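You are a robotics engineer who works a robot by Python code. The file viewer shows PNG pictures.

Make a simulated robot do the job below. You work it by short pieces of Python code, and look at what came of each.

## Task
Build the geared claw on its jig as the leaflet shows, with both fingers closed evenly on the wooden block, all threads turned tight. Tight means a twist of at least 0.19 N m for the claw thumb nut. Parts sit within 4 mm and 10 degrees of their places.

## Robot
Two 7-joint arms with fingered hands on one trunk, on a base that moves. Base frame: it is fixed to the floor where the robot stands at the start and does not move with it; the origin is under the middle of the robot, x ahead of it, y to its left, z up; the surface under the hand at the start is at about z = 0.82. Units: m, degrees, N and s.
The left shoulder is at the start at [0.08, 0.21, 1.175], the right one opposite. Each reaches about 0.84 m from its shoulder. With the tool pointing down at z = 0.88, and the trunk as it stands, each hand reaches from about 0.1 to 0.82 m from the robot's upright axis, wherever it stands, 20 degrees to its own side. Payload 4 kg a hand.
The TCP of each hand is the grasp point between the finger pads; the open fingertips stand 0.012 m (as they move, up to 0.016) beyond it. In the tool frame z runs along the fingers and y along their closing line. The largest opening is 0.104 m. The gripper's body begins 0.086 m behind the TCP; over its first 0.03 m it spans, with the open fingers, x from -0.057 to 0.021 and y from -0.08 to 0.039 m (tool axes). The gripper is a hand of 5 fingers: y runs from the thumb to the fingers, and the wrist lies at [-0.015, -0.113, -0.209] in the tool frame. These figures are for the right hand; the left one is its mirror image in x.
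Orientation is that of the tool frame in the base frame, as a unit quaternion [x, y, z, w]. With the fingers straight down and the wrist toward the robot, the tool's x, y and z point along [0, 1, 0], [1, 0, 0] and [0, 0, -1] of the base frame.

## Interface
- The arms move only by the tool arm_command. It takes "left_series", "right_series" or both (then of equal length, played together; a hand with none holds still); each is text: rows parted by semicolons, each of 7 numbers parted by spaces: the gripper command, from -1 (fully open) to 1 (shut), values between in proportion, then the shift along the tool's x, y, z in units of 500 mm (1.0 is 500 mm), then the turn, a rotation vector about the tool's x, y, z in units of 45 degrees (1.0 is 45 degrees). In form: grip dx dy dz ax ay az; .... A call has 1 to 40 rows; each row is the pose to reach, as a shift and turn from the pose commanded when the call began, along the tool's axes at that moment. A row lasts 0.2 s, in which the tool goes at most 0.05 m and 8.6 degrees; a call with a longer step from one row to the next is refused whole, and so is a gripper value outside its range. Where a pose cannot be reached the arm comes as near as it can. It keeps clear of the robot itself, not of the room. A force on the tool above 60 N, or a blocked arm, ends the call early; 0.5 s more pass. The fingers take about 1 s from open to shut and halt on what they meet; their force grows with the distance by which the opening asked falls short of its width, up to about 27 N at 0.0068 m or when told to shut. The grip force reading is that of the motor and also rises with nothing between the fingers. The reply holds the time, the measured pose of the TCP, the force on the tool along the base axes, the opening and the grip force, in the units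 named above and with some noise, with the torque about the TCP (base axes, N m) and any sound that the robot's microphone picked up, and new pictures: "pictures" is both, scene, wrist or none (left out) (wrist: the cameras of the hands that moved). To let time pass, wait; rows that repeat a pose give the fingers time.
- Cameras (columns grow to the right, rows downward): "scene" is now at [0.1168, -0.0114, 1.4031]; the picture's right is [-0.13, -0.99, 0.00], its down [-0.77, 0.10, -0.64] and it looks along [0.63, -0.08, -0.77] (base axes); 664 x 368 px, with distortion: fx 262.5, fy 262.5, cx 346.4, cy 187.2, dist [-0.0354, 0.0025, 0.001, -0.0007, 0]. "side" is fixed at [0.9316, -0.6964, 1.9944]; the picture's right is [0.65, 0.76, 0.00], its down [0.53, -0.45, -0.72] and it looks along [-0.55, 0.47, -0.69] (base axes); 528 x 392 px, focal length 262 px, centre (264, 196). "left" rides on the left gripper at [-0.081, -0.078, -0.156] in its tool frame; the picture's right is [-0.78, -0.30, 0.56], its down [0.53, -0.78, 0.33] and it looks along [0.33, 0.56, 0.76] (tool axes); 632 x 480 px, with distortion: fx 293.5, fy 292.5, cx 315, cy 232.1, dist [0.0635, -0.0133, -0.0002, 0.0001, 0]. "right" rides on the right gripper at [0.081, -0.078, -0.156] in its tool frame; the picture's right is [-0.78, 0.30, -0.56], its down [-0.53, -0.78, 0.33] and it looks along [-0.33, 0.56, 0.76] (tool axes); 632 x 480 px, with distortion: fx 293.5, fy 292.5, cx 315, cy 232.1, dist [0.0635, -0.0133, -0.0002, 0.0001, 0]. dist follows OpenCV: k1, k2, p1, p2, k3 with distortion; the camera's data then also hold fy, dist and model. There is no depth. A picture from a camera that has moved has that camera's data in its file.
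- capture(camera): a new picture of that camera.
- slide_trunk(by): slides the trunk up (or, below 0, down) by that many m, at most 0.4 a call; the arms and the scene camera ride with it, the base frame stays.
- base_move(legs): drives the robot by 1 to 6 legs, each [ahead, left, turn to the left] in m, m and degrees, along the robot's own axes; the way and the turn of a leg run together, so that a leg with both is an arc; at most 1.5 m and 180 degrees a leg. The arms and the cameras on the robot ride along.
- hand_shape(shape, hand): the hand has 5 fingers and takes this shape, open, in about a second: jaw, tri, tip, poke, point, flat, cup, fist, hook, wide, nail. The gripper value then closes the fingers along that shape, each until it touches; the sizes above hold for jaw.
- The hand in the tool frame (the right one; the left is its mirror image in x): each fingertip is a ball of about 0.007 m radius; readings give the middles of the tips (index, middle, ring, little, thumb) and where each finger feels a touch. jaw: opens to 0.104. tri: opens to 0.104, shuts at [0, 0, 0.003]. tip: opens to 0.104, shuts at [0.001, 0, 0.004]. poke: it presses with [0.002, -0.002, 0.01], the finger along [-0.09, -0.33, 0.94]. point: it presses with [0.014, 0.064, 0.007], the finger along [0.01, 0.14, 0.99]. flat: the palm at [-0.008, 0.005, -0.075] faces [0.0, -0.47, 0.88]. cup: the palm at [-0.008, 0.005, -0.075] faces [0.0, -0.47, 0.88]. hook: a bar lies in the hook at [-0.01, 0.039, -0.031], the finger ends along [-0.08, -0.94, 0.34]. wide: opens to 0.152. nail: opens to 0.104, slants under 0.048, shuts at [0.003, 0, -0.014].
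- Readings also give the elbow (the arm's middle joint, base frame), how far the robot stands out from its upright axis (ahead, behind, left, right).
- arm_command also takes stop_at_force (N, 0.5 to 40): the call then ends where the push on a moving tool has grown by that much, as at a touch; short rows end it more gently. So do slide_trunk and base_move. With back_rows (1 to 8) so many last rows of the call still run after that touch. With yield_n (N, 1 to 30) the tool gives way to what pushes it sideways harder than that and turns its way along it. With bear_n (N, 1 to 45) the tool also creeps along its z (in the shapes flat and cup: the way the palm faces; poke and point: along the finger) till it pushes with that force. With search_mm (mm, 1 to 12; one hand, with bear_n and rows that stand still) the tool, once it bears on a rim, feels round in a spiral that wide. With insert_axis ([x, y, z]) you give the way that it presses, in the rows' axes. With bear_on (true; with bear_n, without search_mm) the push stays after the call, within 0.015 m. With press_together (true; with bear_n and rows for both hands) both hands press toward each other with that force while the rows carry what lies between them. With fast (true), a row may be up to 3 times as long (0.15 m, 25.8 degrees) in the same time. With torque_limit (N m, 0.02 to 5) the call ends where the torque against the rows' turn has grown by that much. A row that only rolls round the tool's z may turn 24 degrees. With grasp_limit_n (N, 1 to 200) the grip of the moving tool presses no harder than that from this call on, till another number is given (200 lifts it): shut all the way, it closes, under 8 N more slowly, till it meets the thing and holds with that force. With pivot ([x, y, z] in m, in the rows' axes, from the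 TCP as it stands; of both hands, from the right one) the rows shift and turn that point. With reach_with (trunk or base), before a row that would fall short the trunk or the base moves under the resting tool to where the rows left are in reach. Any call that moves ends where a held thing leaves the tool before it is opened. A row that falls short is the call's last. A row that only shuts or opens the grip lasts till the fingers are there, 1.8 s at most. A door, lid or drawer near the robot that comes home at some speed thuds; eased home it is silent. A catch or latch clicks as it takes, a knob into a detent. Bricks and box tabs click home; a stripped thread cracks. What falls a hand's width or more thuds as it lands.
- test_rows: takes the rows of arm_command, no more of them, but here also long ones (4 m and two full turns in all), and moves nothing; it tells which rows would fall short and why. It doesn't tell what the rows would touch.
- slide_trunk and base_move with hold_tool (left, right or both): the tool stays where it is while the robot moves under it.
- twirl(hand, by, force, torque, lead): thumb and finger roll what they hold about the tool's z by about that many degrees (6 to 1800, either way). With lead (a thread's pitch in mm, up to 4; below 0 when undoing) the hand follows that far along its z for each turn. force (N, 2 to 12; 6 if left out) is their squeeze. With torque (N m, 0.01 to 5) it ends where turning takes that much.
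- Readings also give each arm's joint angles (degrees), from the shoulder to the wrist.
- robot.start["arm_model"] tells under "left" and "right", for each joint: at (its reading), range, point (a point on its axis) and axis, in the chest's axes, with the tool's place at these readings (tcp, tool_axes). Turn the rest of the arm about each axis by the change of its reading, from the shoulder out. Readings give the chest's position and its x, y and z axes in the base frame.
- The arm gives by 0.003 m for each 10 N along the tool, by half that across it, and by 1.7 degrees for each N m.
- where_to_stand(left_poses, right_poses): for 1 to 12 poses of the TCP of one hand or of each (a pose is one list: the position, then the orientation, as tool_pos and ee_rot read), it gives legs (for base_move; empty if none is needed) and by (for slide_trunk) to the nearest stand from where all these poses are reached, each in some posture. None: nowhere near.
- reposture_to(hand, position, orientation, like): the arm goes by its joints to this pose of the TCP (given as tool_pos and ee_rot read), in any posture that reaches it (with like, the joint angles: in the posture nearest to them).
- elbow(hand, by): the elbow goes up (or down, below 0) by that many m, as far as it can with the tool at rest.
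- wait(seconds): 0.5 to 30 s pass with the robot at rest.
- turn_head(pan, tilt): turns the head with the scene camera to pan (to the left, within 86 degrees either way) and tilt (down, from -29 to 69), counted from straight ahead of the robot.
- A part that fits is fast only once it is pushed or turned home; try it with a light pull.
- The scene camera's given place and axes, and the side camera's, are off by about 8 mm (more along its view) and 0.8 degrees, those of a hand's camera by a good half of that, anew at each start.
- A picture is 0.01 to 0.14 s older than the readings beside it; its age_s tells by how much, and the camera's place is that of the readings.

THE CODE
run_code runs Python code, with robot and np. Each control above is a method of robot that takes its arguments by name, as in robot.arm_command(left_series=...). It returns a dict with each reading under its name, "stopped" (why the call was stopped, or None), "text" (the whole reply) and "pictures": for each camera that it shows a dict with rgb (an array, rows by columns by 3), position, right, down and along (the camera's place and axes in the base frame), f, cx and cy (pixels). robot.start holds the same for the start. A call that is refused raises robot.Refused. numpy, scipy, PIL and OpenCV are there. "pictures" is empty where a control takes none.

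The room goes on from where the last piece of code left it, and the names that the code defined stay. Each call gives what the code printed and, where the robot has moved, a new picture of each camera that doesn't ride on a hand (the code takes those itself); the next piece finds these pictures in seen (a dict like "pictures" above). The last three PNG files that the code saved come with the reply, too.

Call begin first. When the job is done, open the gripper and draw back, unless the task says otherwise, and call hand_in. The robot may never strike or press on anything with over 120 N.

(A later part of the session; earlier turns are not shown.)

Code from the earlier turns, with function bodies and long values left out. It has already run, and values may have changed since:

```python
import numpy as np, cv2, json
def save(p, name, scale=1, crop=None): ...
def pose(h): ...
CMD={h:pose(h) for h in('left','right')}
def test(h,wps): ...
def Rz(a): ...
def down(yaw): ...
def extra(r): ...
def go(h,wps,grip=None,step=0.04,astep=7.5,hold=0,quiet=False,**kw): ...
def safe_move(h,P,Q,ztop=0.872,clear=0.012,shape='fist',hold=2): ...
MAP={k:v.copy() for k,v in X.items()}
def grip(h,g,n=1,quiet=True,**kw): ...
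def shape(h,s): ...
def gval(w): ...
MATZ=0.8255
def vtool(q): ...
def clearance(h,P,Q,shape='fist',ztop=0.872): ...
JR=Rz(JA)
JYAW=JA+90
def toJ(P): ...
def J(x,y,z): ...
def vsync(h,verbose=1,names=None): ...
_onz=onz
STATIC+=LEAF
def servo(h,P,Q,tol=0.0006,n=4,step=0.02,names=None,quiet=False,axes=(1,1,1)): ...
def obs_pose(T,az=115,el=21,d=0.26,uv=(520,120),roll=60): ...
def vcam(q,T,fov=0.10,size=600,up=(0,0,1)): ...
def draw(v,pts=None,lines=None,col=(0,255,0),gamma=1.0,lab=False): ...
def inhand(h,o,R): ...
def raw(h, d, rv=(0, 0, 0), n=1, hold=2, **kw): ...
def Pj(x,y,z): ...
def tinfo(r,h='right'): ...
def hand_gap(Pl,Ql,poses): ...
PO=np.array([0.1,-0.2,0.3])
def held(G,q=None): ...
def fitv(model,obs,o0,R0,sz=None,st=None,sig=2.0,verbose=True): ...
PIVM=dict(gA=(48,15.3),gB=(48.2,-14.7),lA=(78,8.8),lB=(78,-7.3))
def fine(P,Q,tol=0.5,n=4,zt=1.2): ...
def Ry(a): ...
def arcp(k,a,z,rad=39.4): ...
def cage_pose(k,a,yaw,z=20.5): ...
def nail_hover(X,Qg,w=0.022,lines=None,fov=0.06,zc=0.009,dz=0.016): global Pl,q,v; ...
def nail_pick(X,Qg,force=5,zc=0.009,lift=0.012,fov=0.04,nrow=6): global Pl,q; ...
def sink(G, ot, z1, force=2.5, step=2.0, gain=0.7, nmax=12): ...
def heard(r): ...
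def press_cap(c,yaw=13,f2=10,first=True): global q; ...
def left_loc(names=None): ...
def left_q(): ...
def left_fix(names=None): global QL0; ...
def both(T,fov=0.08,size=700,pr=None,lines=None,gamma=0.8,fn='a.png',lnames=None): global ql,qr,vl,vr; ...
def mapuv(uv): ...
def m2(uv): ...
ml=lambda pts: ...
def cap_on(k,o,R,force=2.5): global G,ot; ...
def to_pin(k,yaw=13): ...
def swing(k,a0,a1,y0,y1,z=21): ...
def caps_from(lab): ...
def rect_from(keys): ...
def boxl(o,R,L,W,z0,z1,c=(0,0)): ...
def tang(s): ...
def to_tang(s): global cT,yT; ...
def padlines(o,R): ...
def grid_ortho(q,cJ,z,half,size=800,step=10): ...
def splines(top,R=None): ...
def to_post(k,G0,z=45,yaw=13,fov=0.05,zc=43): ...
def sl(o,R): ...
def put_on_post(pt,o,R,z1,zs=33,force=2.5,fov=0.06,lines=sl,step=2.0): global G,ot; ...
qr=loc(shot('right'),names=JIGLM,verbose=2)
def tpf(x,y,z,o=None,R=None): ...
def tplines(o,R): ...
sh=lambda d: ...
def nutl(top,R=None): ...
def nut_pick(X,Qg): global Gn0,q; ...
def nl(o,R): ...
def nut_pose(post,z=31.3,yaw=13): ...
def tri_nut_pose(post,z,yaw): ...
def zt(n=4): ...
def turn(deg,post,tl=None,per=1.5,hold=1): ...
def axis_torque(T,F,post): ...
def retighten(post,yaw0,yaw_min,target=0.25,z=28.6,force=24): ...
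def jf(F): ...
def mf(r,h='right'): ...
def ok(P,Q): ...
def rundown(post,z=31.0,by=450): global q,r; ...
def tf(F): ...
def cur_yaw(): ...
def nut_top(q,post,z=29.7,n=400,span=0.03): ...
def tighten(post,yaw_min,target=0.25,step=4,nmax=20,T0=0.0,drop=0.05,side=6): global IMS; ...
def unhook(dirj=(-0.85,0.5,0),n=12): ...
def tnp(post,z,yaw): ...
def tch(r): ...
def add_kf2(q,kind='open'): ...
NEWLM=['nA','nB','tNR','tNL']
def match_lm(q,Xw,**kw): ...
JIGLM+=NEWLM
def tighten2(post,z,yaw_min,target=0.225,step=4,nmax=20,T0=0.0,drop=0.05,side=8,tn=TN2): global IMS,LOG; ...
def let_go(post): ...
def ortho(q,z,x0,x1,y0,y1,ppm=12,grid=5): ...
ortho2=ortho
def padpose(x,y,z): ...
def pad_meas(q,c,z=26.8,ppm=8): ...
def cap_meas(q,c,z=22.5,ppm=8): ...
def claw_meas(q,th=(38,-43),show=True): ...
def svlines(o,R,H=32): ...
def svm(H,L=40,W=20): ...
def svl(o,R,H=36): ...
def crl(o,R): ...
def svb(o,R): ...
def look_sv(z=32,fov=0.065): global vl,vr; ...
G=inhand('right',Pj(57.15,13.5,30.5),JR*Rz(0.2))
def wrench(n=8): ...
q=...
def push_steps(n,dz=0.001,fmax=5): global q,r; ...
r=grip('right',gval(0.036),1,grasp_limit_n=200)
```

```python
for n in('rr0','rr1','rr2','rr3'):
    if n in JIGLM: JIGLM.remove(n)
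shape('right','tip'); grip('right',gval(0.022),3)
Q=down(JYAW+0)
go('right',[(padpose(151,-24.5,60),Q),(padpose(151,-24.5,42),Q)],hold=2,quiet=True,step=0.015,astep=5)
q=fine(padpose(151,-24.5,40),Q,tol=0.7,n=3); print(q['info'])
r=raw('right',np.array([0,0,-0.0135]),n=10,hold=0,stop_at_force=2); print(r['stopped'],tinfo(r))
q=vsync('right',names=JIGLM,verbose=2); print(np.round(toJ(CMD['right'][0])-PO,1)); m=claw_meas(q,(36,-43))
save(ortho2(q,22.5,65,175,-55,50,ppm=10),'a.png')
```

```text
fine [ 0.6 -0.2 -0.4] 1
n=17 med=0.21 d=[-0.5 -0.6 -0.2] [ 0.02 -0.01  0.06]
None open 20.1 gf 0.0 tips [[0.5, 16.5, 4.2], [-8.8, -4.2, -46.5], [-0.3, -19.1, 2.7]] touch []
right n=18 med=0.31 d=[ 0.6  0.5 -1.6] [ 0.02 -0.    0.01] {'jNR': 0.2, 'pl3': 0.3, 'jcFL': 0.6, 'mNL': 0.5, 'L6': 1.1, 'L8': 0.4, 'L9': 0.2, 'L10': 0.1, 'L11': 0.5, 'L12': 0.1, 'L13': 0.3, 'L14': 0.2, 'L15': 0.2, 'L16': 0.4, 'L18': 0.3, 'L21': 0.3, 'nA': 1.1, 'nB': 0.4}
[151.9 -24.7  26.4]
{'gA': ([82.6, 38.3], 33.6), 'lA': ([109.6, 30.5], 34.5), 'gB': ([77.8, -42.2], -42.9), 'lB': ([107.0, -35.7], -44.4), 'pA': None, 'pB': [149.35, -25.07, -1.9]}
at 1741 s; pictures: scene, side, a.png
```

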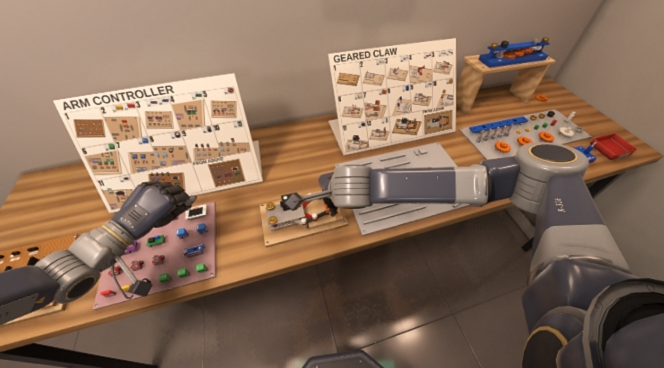

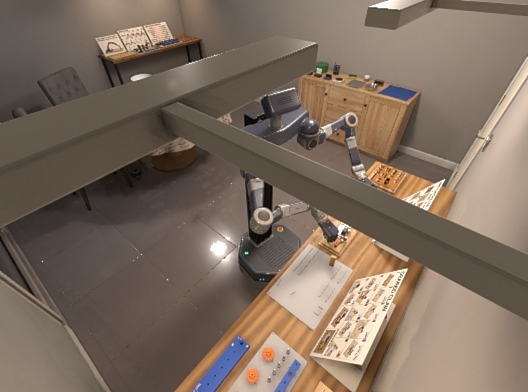

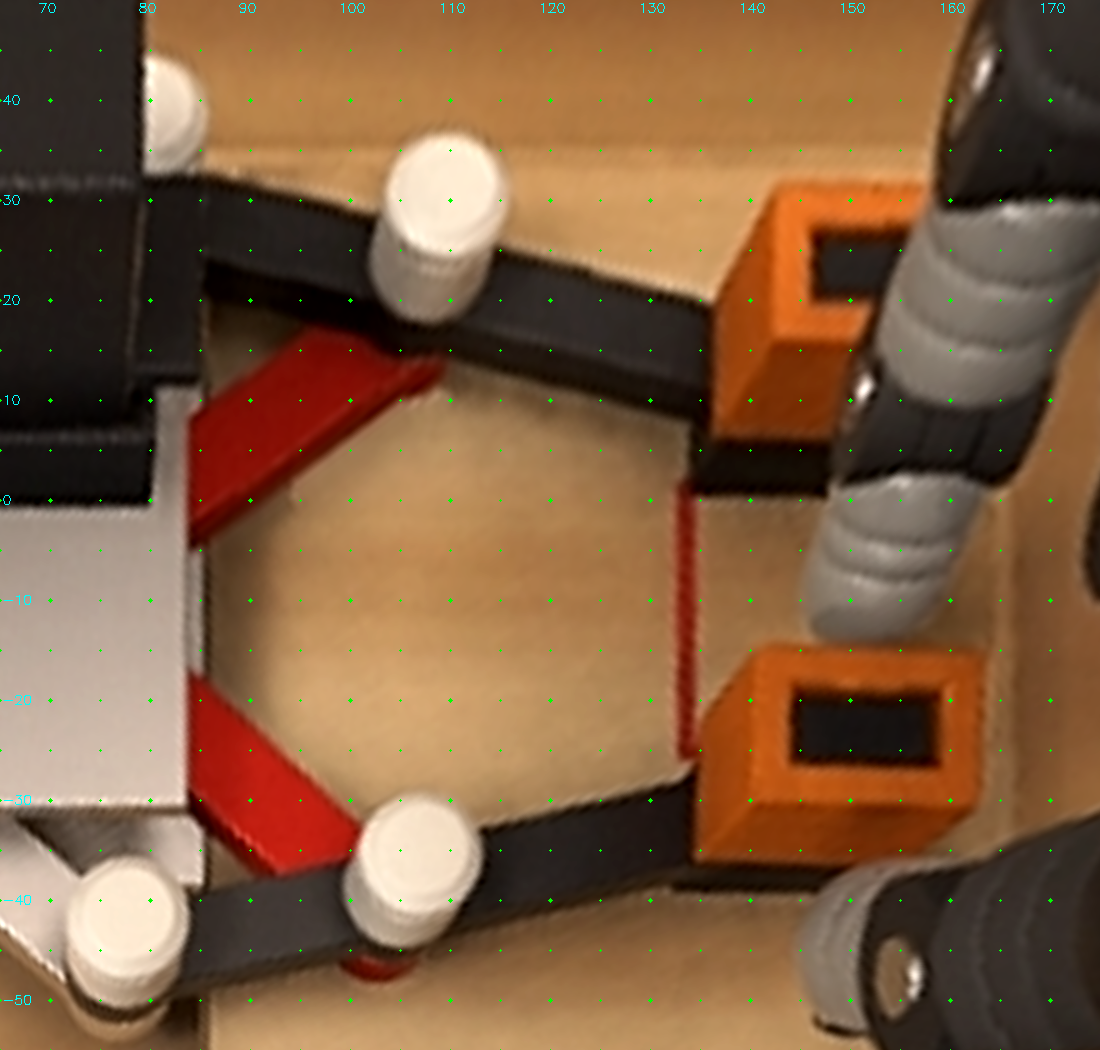

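```python
for i in range(14):
    d=1.5 if m['gB'][1]<-38.5 else 0.8
    r=raw('right',JR.apply([0.35*d*1e-3,d*1e-3,0]),n=3,hold=2)
    q=vsync('right',names=JIGLM,verbose=0); m=claw_meas(q,(36,-39),show=False); print(np.round(toJ(CMD['right'][0])-PO,1),jf(mf(r)),[t for t in tch(r) if t],m['gB'],m['lB'],m['pB'],m['lA'])
    if m['gB'][1]>-35.6 or np.linalg.norm(mf(r))>2.2: break
save(ortho2(q,22.5,65,175,-55,50,ppm=10),'a.png')
```

```text
[152.7 -22.1  26.3] [ 0.2 -0.1  0.3] [] ([77.6, -42.1], -43.0) ([106.8, -35.7], -44.6) [149.13, -25.07, -0.9] ([109.5, 30.6], 34.7)
[153.2 -21.4  26.8] [ 0.3 -0.   0.1] [] ([77.8, -42.1], -42.8) ([106.9, -35.7], -44.5) [149.33, -25.01, -1.1] ([109.6, 30.7], 34.7)
[152.6 -19.7  27.7] [ 0.  -0.6  0. ] [] ([77.7, -42.2], -43.0) ([106.8, -35.7], -44.6) [149.21, -24.88, -0.7] ([109.5, 30.5], 34.6)
[153.3 -18.1  26.1] [ 0.5 -0.  -0.6] [] ([77.7, -42.2], -43.0) ([107.0, -35.5], -44.2) [149.09, -23.43, 0.5] ([109.5, 30.5], 34.6)
[154.4 -15.9  26.1] [-0.   0.  -0.5] [] ([77.8, -42.2], -42.9) ([107.4, -34.6], -42.9) [148.91, -21.48, 0.9] ([109.5, 30.6], 34.7)
[154.7 -15.1  26.8] [-0.  -0.2 -0.2] [] ([78.1, -43.6], -44.0) ([107.6, -34.2], -42.3) [149.01, -20.64, 2.2] ([109.5, 30.6], 34.7)
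[155.2 -14.   27.3] [-0.2 -0.   0.5] [] ([78.6, -43.2], -43.2) ([108.1, -33.5], -41.0) [149.2, -19.59, 2.1] ([109.5, 30.6], 34.7)
[155.9 -12.6  26.4] [ 0.5 -0.4  0.4] [] ([79.1, -42.5], -42.0) ([108.9, -32.6], -39.3) [149.64, -18.45, 2.8] ([109.5, 30.8], 34.9)
[156.5 -11.5  26.2] [ 0.  -0.5  0.2] [] ([79.7, -41.7], -40.6) ([109.4, -31.7], -37.8) [150.17, -17.6, 3.5] ([109.4, 30.8], 35.0)
[157.3  -9.6  25.7] [ 0.2 -0.3 -0.1] [] ([81.0, -38.9], -36.4) ([110.6, -30.1], -35.0) [151.37, -15.72, 3.1] ([109.5, 31.7], 36.0)
[157.5  -7.3  26.4] [0.1 0.1 0.4] [] ([82.1, -37.0], -33.3) ([111.9, -28.1], -31.5) None ([108.9, 32.8], 37.8)
at 1753 s; pictures: scene, side, a.png
```

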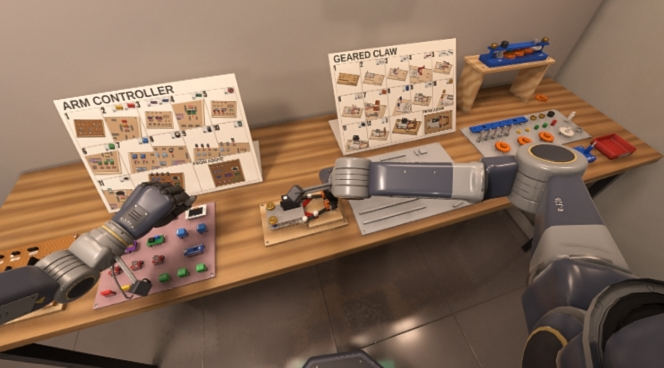

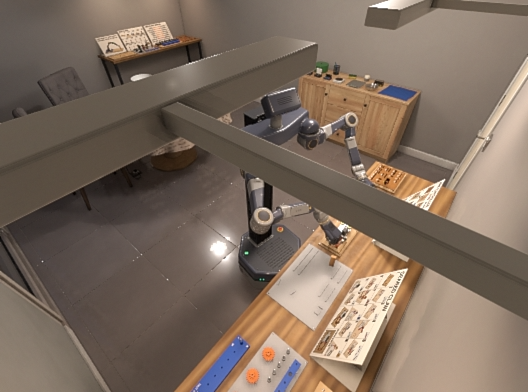

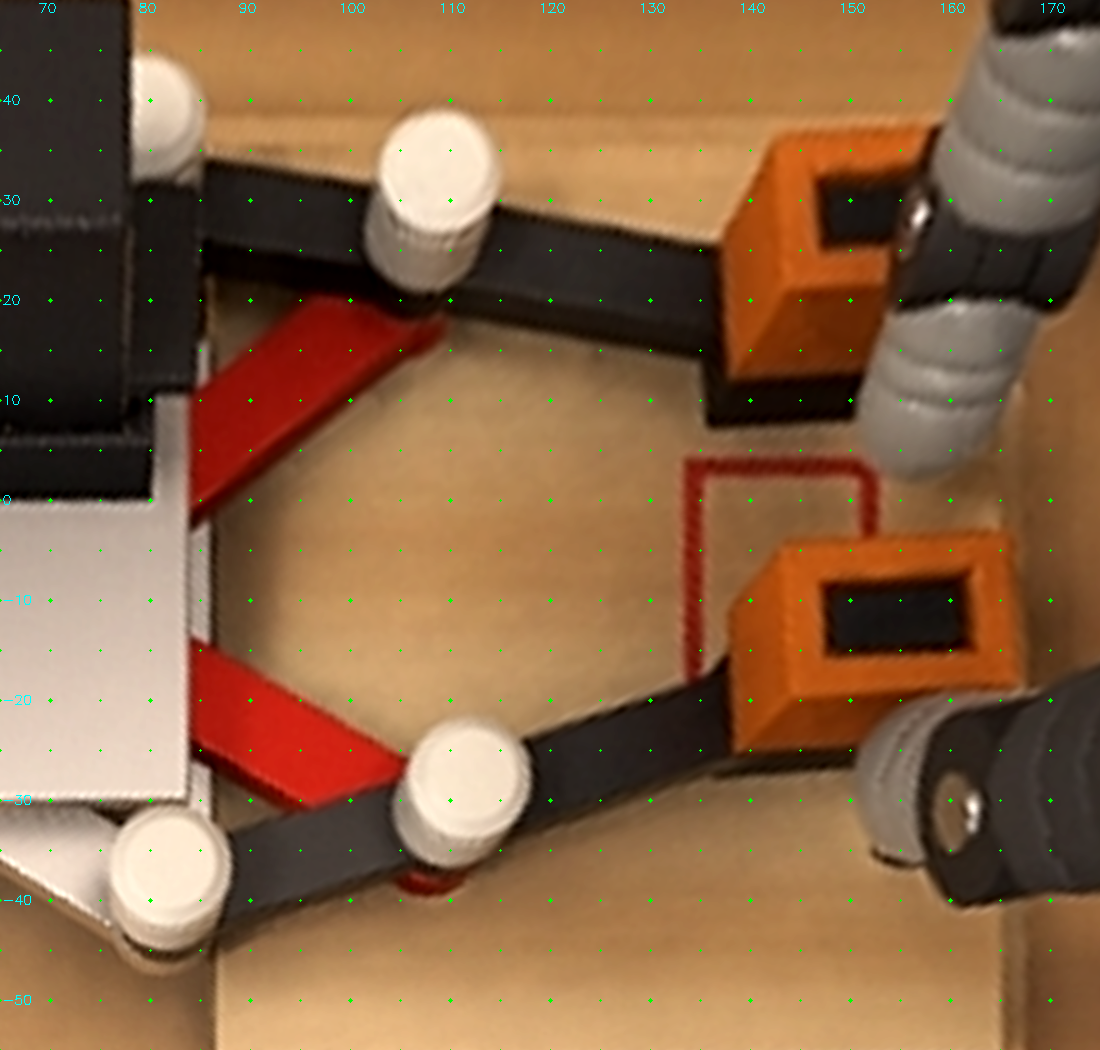

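```python
def claw_meas(q,th=(38,-43),show=True,pa=(152,22),pb=(151,-19)):
    out={}
    for k in('gA','lA','gB','lB'):
        a=np.radians(th[0] if k[1]=='A' else th[1]); c=np.array(PIVM[k])+39.5*np.array([np.cos(a),np.sin(a)])
        p=cap_meas(q,c); d=p-PIVM[k]; out[k]=(p.tolist(),round(float(np.degrees(np.arctan2(d[1],d[0]))),1))
    for k,c in(('pA',pa),('pB',pb)):
        m=pad_meas(q,c); out[k]=None if m is None else [float(x) for x in m[:3]]
    if show: print(out)
    return out
for i in range(14):
    d=1.6 if (m['pB'] is None or m['pB'][1]>-19.5) else 0.8
    r=raw('right',JR.apply([0.1*d*1e-3,-d*1e-3,0]) if i>2 else JR.apply([-0.5*d*1e-3,-d*1e-3,0]),n=3,hold=2)
    q=vsync('right',names=JIGLM,verbose=0); m=claw_meas(q,(36,-35),show=False,pb=(152,-17)); print(np.round(toJ(CMD['right'][0])-PO,1),jf(mf(r)),[t for t in tch(r) if t],m['gB'],m['lB'],m['pB'],m['lA'])
    if (m['pB'] and m['pB'][1]<-21.6) or m['gB'][1]<-35.3 or np.linalg.norm(mf(r))>2.2: break
save(ortho2(q,22.5,65,175,-55,50,ppm=10),'a.png')
```

```text
[155.8  -9.7  26.8] [-0.3  0.5  0. ] [] ([82.1, -37.0], -33.3) ([111.9, -28.1], -31.5) [152.72, -13.92, 4.1] ([108.9, 32.7], 37.7)
[155.6 -10.7  26.5] [-0.2 -0.3  0. ] [] ([82.1, -36.9], -33.2) ([111.9, -28.1], -31.5) [152.85, -13.83, 4.1] ([109.0, 32.8], 37.7)
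[155.2 -13.1  26.1] [-0.1  0.3 -0. ] [] ([82.1, -37.0], -33.3) ([111.8, -28.3], -31.9) [152.6, -13.93, 2.9] ([108.9, 32.7], 37.7)
[154.8 -14.3  26.9] [ 0.4 -0.1 -0.2] [] ([82.0, -37.0], -33.4) ([111.8, -28.3], -31.9) [152.61, -13.89, 3.3] ([108.8, 32.7], 37.8)
[154.4 -15.6  26.5] [ 0.1 -0.2 -0.2] [] ([82.1, -37.0], -33.3) ([111.8, -28.3], -31.9) [152.74, -14.31, 4.4] ([108.9, 32.6], 37.6)
[154.7 -18.   27. ] [-0.2 -0.3  0.3] [] ([82.0, -37.0], -33.4) ([111.5, -28.9], -32.8) [153.08, -16.78, 2.1] ([108.9, 32.7], 37.7)
[155.6 -19.4  26.2] [-0.2  0.4  0.1] [] ([82.1, -37.0], -33.3) ([111.5, -29.0], -32.9) [153.47, -18.0, 0.6] ([109.0, 32.7], 37.6)
[155.5 -20.8  25.7] [-0.2  0.4  0.2] [] ([82.0, -37.0], -33.4) ([111.4, -29.8], -34.0) [153.54, -19.44, -0.5] ([108.8, 32.7], 37.8)
[154.9 -23.1  26.5] [-0.2 -0.1  0.3] [] ([81.6, -37.0], -33.7) ([111.0, -30.9], -35.6) [153.63, -21.72, -1.3] ([108.9, 32.6], 37.6)
at 1763 s; pictures: scene, side, a.png
```

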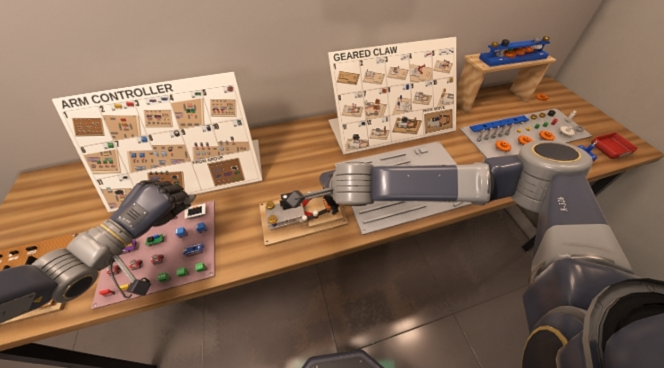

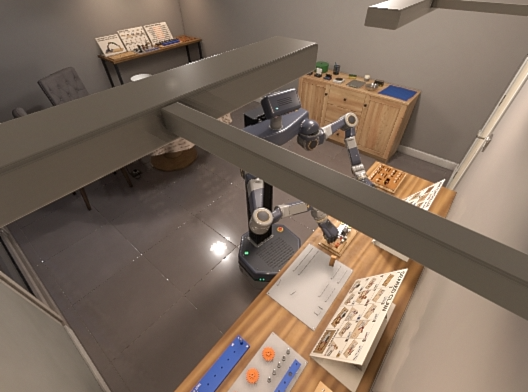

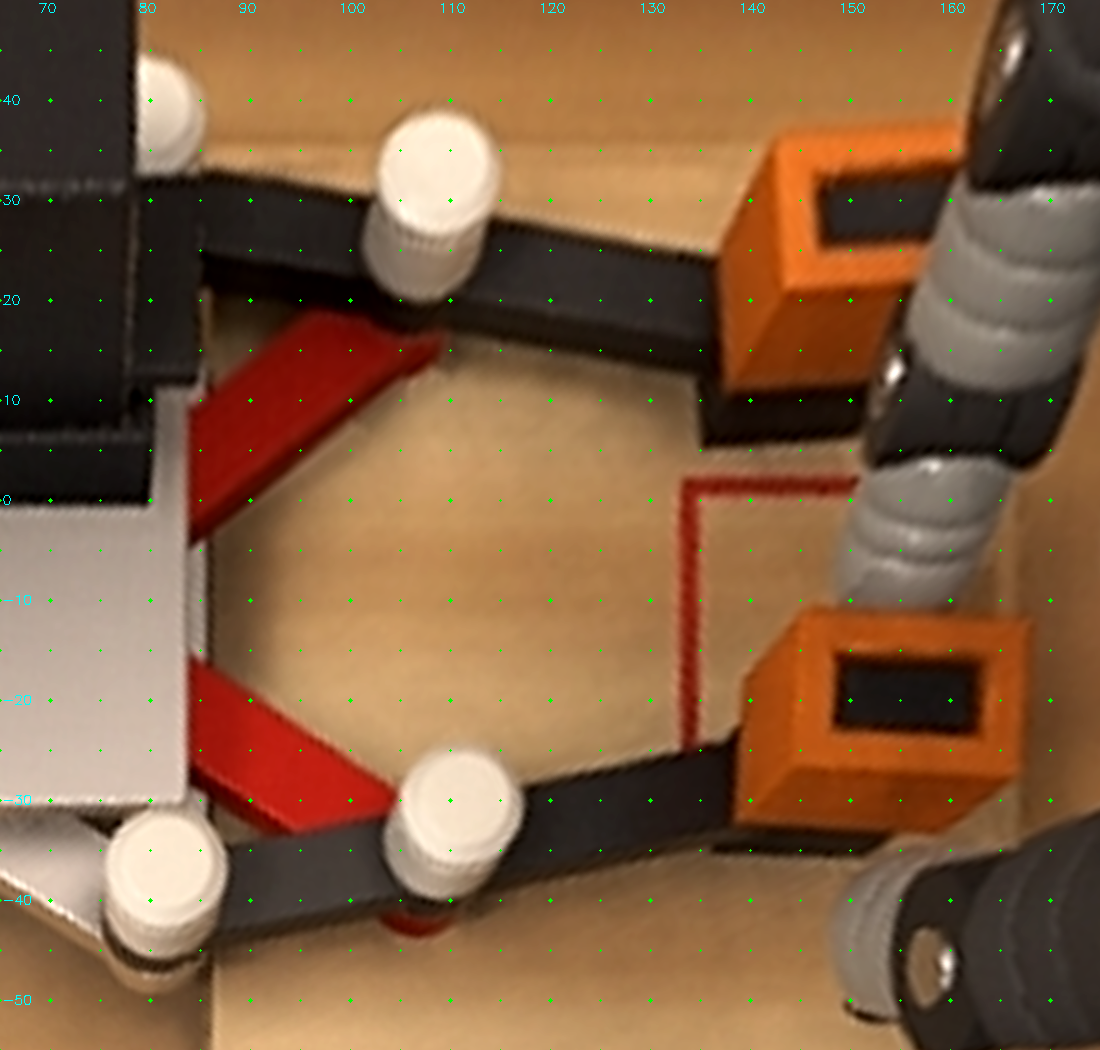

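```python
r=raw('right',JR.apply([0,0.0015,0]),n=2,hold=1)
r=grip('right',gval(0.026),2); CMD['right']=pose('right')
r=raw('right',np.array([0,0,0.010]),n=5,hold=0); r=raw('right',np.array([0,0,0.06]),n=5,hold=1); CMD['right']=pose('right')
go('right',[(Pj(190,10,100),down(JYAW+10))],hold=3,quiet=True,step=0.02,astep=5)
q=vsync('right',names=JIGLM,verbose=1); m=claw_meas(q,(36,-34),pa=(152,24),pb=(153,-21))
save(ortho2(q,26.8,65,175,-55,50,ppm=10),'a.png')
Pl,Ql=pose('left')
RP_=[(Pj(153,0,66),down(JYAW+90)),(Pj(153,0,100),down(JYAW+90)),(Pj(153,0,23),down(JYAW)),(Pj(153,0,100),down(JYAW))]
for T,az,el,d in [(J(150,0,25),135,20,0.30),(J(150,0,25),145,20,0.28),(J(150,0,25),155,22,0.28),(J(150,0,25),165,22,0.28),(J(150,0,25),145,28,0.30),(J(150,0,25),135,28,0.32)]:
    P,Q=obs_pose(T,az,el,d)
    print(az,el,d,np.round(P,3),'clear',round(clearance('left',P,Q,ztop=0.90),3),'gap',round(hand_gap(P,Q,RP_),3),test('left',[(P,Q)]).split('\n')[0][:90])
```

```text
right n=7 med=0.25 d=[ 0.5  0.8 -0.3] [-0.03 -0.01  0.04] 
{'gA': ([80.0, 38.8], 36.3), 'lA': ([109.3, 32.7], 37.4), 'gB': ([82.5, -37.4], -33.5), 'lB': ([111.4, -30.8], -35.1), 'pA': [152.01, 25.68, 3.0], 'pB': [153.84, -21.05, -3.5]}
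135 20 0.3 [0.516 0.31  0.963] clear 0.025 gap 0.06 every row is in reach
145 20 0.28 [0.499 0.295 0.956] clear 0.018 gap 0.037 every row is in reach
155 22 0.28 [0.472 0.287 0.96 ] clear 0.023 gap 0.015 every row is in reach
165 22 0.28 [0.444 0.276 0.96 ] clear 0.023 gap 0.017 every row is in reach
145 28 0.3 [0.495 0.298 0.981] clear 0.049 gap 0.029 every row is in reach
135 28 0.32 [0.514 0.312 0.99 ] clear 0.058 gap 0.053 every row is in reach
at 1769 s; pictures: scene, side, a.png
```

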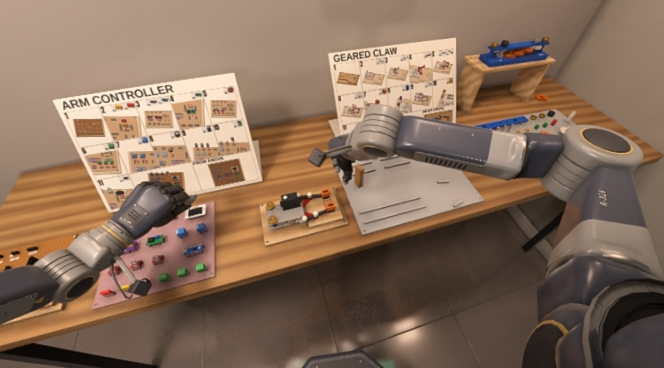

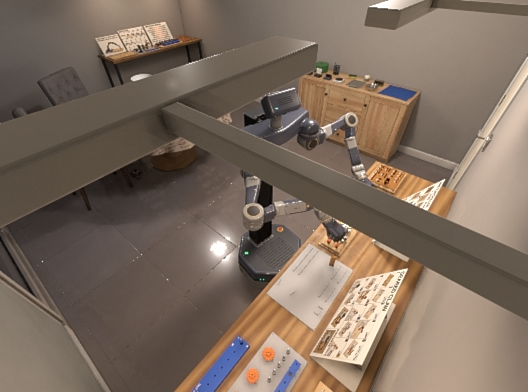

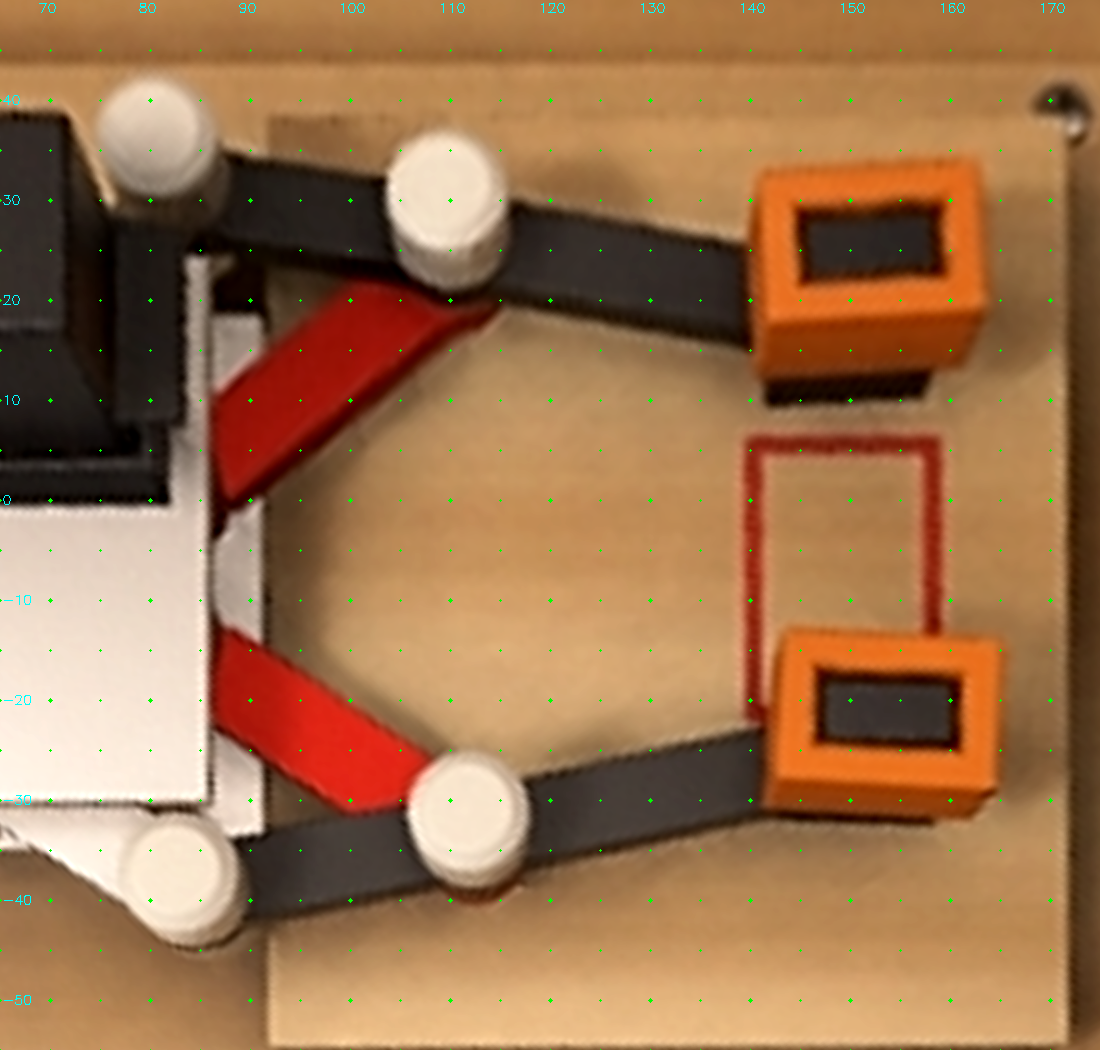

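```python
P,Q=obs_pose(J(150,0,30),135,24,0.31)
print(round(clearance('left',P,Q,ztop=0.90),3),round(hand_gap(P,Q,RP_),3))
CMD['left']=pose('left')
r=safe_move('left',P,Q,ztop=0.897,clear=0.01,hold=3)
BK=np.mean([MAP['bk%d'%i] for i in range(4)],0)
shape('right','tri'); grip('right',gval(0.030),3)
Qg=down(117)
r=go('right',[(np.r_[CMD['right'][0][:2],0.955],CMD['right'][1]),(np.r_[BK[:2],0.955],Qg)],hold=3,quiet=True,step=0.02,astep=5); print(extra(r),r['right_joint angles'])
q=vsync('right',names=STATIC+['nA','nB'],verbose=2)
left_fix(names=[n for n in JIGLM if n not in NEWLM]); ql=left_q()
v1=vcam(q,BK-[0,0,0.03],0.12,800); v2=vcam(ql,J(200,20,35),0.2,800)
save(np.hstack([draw(v1,{'bk%d'%i:MAP['bk%d'%i] for i in range(4)},gamma=0.8),draw(v2,{'bk%d'%i:MAP['bk%d'%i] for i in range(4)},gamma=0.8)]),'a.png')
```

```text
0.046 0.055
["right joints allow a turn about the tool's z of: [230.0, -10.0]"] [13.3, 84.0, -75.3, 26.8, 110.7, -99.5, -100.8]
right n=5 med=0.30 d=[ 0.2  0.6 -0.2] [-0.02  0.02 -0.04] {'jFL': 0.4, 'jNL': 0.2, 'jNR': 0.3, 'jcFL': 0.7, 'jcNL': 0.2}
left n=17 med=0.14 d=[-0.2 -0.5 -1. ] [0.01 0.06 0.01] {'jFL': 0.4, 'jcFL': 1.1, 'mFL': 0.3, 'L0': 0.1, 'L1': 0.3, 'L2': 0.0, 'L3': 0.1, 'L4': 0.1, 'L5': 0.1, 'L6': 0.9, 'L7': 0.1, 'L8': 0.2, 'L9': 0.1, 'L11': 1.3, 'L12': 0.1, 'L15': 0.1, 'L21': 0.2}
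left fixed: n=17 med err [-0.02 -0.04]
at 1779 s; pictures: scene, side, a.png
```

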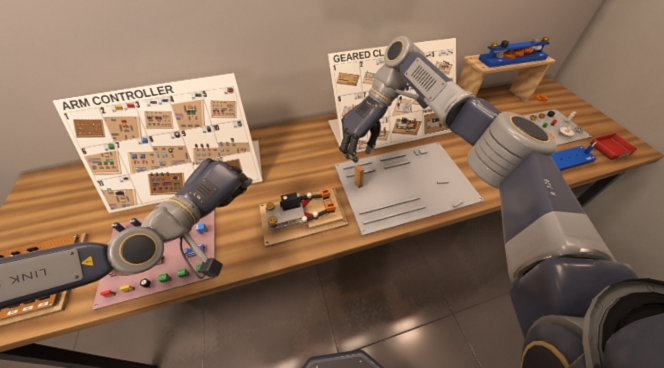

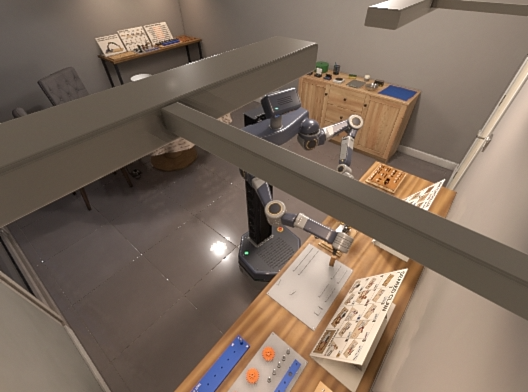

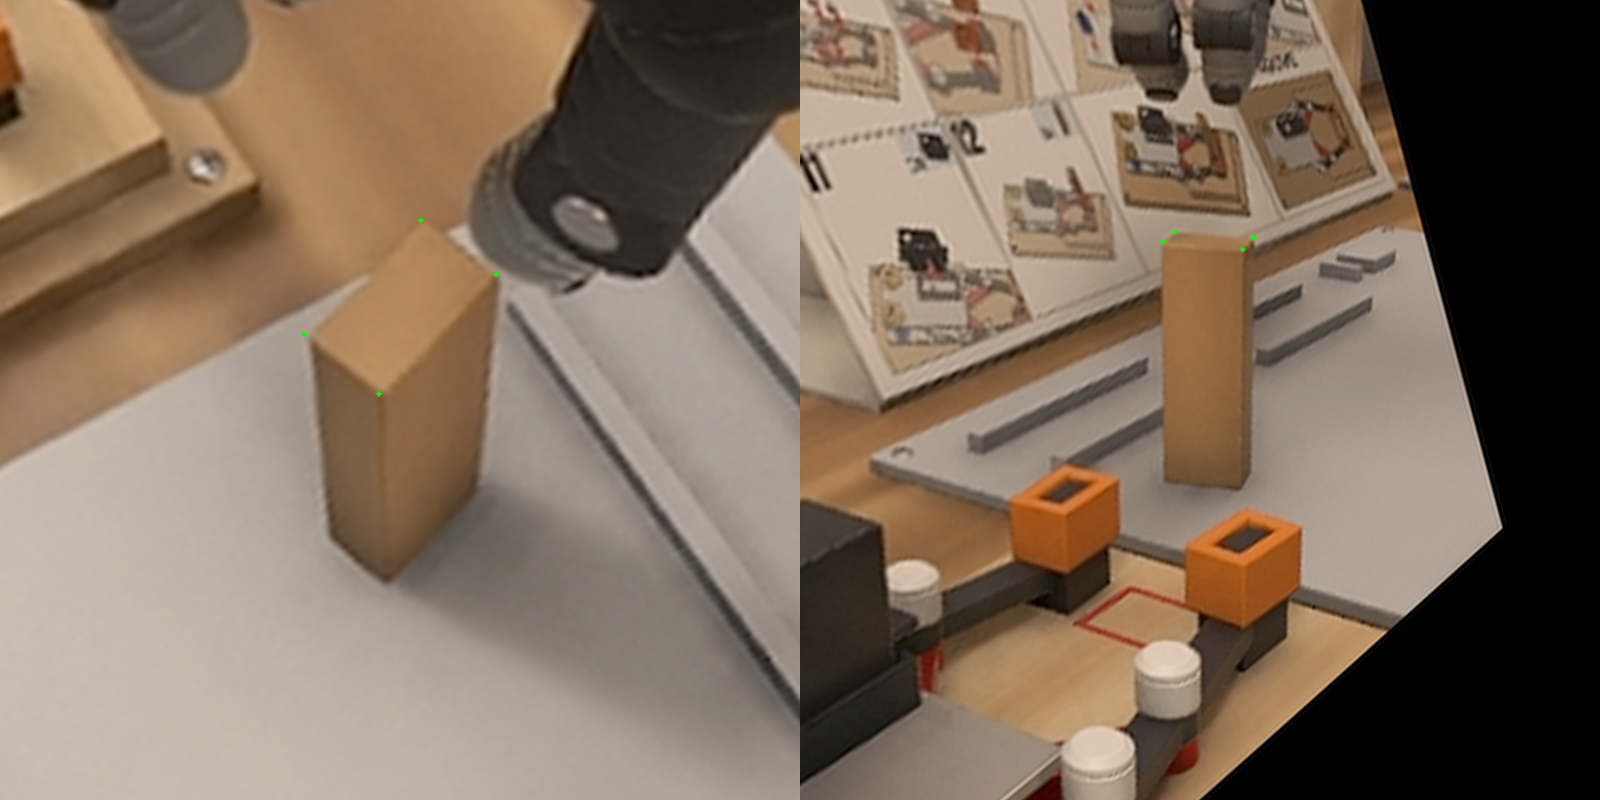

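```python
def bkm(T=13.6,W=23.8,H=75): 
    d={}
    for k,(x,y) in {'0':(-1,1),'1':(1,1),'2':(1,-1),'3':(-1,-1)}.items(): d['t'+k]=(x*T/2,y*W/2,H); d['b'+k]=(x*T/2,y*W/2,0)
    return d
lr={'t3':(311,337),'t0':(421,223),'t1':(497,275),'t2':(380,396),'b3':(329,540),'b2':(388,584),'b1':(480,490)}
ll={'t0':(363,241),'t3':(443,249),'t2':(453,238),'t1':(374,233),'b0':(364,482),'b3':(441,490),'b2':(450,472)}
for T_,W_,H_ in((13.6,23.8,75),(12,24,75),(13,24,75)):
    oB,RB=fitv(bkm(T_,W_,H_),[(v1,lr),(v2,ll)],np.r_[BK[:2],MATZ],JR*Rz(17.3),st=0.3)
def bkl(o,R): return boxl(o,R,13,24,0,75)
print(oB)
```

```text
fit P [257.8  55.3 -16.2] ypr [18.2 -0.2  0.2] sd [0.2 0.2 0.2] [0.2 0.2 0.5] res [-5, 0, 1, -2, 1, 2, 3, 0, 0, -1, 1, 4, -2, -1, -1, 2, 0, -1, 0, -1, 1, -1, 0, 0, -1, 1, 0, 1]
fit P [257.9  55.5 -16.2] ypr [17.5 -0.2  0.2] sd [0.2 0.2 0.2] [0.2 0.2 0.6] res [0, 3, 8, 1, -1, -1, -2, -3, 4, 2, -3, 2, -3, -3, -1, 1, 0, -1, 0, 0, 0, -1, 0, -1, -1, 0, -1, 2]
fit P [257.8  55.4 -16.2] ypr [18.  -0.2  0.2] sd [0.2 0.2 0.2] [0.2 0.2 0.5] res [-3, 1, 3, -1, 0, 0, 1, 0, 1, 0, -1, 3, -2, -2, -1, 2, 0, -1, 1, -1, 0, -1, 0, 0, -1, 0, 0, 1]
[0.5948 0.0263 0.8258]
at 1779 s; pictures: none, as the robot has not moved
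```

```python
Qg=down(JYAW+90+18.0); NM=STATIC+['nA','nB']
top=oB+[0,0,0.075]
Pg=top-[0,0,0.009]-Qg.apply([0.0,-0.0013,0])
q=servo('right',Pg+[0,0,0.026],Qg,tol=0.0008,n=3,names=NM)
r=go('right',[(Pg,Qg)],step=0.003,stop_at_force=2,quiet=True); print(r['stopped'],tinfo(r))
q=servo('right',Pg,Qg,tol=0.0007,n=3,step=0.003,names=NM)
ql=left_q()
save(np.hstack([draw(vcam(q,top-[0,0,0.02],0.1,800),None,bkl(oB,RB),gamma=0.8),draw(vcam(ql,top-[0,0,0.03],0.12,800),None,bkl(oB,RB),gamma=0.8)]),'a.png')
```

```text
servo [-1.3  0.6 -0. ] [-0.15  0.13 -0.12] n=6 med=0.28 d=[-0.5  0.6  0.4] [0.01 0.05 0.  ]
  servo [ 0.4 -0.8  0.7] [-0.21  0.16 -0.1 ] n=7 med=0.16 d=[-1.2  1.2 -0.7] [-0.06  0.06 -0.07]
None open 31.0 gf 0.0 tips [[8.5, 20.4, 4.6], [-8.8, 21.2, 3.0], [0.2, -22.5, 3.3]] touch []
  servo [ 1.   0.8 -0.5] [ 0.23 -0.34 -0.02] n=6 med=0.27 d=[-0.3  1.2  0.8] [ 0.01  0.05 -0.02]
  servo [ 0.8 -0.1  0. ] [0.21 0.13 0.26] n=6 med=0.27 d=[-1.  -0.3 -0. ] [-0.03  0.06 -0.02]
  servo [0.  0.2 0.6] [-0.33  0.15  0.26] n=6 med=0.26 d=[-0.8 -0.2 -0.5] [-0.04  0.06 -0.02]
left fixed: n=9 med err [-0.05 -0.03]
at 1786 s; pictures: scene, side, a.png
```

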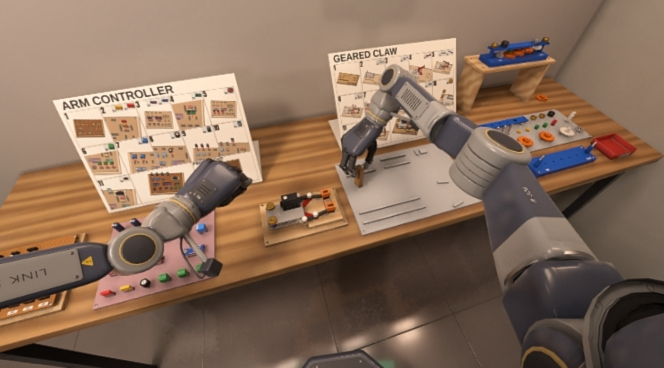

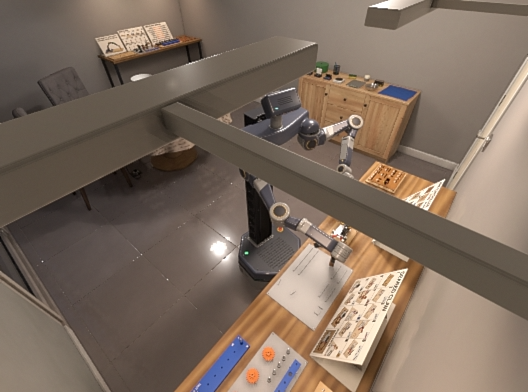

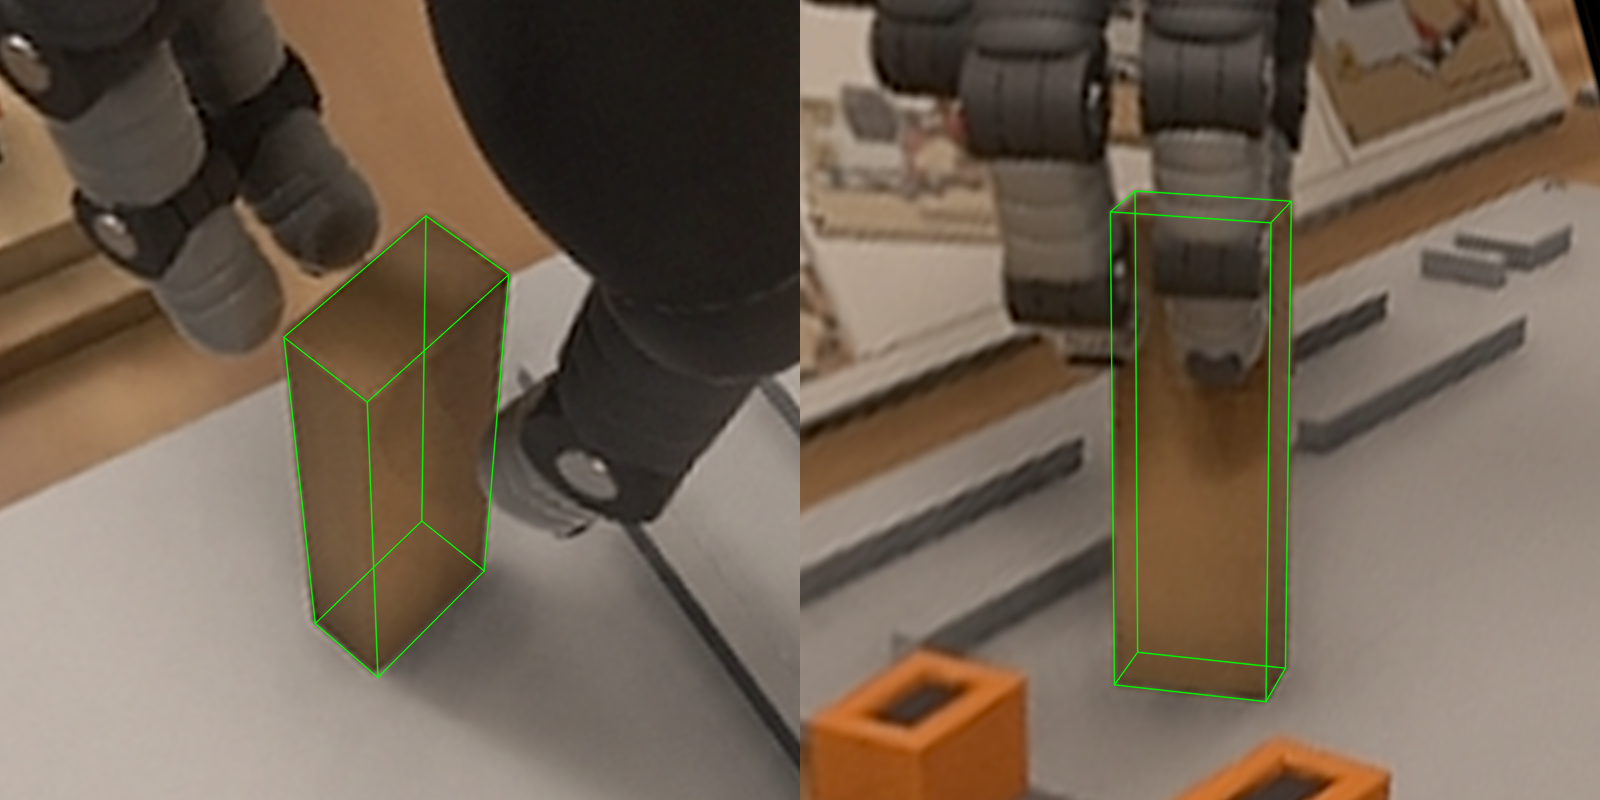

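```python
r=grip('right',gval(0.021),3); print(tinfo(r))
r=grip('right',1,6,grasp_limit_n=7.5); print(tinfo(r),mf(r))
q=vsync('right',names=NM,verbose=0); Gb0=inhand('right',oB,RB)
i0=draw(vcam(q,top-[0,0,0.03],0.11,800),None,bkl(oB,RB),gamma=0.8)
r=raw('right',np.array([0,0,0.015]),n=6,hold=3); print(tinfo(r),r['stopped'])
qr=vsync('right',names=NM,verbose=1); ql=left_q(); o,R=held(Gb0)
vr=vcam(qr,o+[0,0,0.042],0.11,800); vl=vcam(ql,o+[0,0,0.04],0.11,800)
save(i0,'b.png'); save(np.hstack([draw(vr,None,bkl(o,R),gamma=0.8),draw(vl,None,bkl(o,R),gamma=0.8)]),'a.png')
```

```text
open 20.3 gf 0.1 tips [[8.9, 17.0, 4.0], [-8.7, 17.5, 4.1], [-0.4, -19.2, 3.5]] touch []
open 10.2 gf 7.4 tips [[8.9, 12.2, 3.7], [-9.4, 11.1, 3.0], [0.3, -12.8, 2.7]] touch ['right_touch: [[0.009, 0.0071, 0.0039], [-0.0087, 0.0057, 0.004], -, -, [-0.0002, -0.007, 0.003]]'] [0.04 0.16 0.27]
open 10.1 gf 8.2 tips [[8.9, 12.2, 3.7], [-9.4, 11.1, 3.0], [0.3, -12.8, 2.7]] touch ['right_touch: [[0.0086, 0.0065, 0.0035], [-0.0095, 0.0056, 0.0037], -, -, [0.0, -0.0071, 0.0022]]'] None
right n=4 med=0.23 d=[-2.6  0.3 -0.7] [-0.07  0.04 -0.02] 
left fixed: n=10 med err [-0.05 -0.06]
at 1791 s; pictures: scene, side, b.png, a.png
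```

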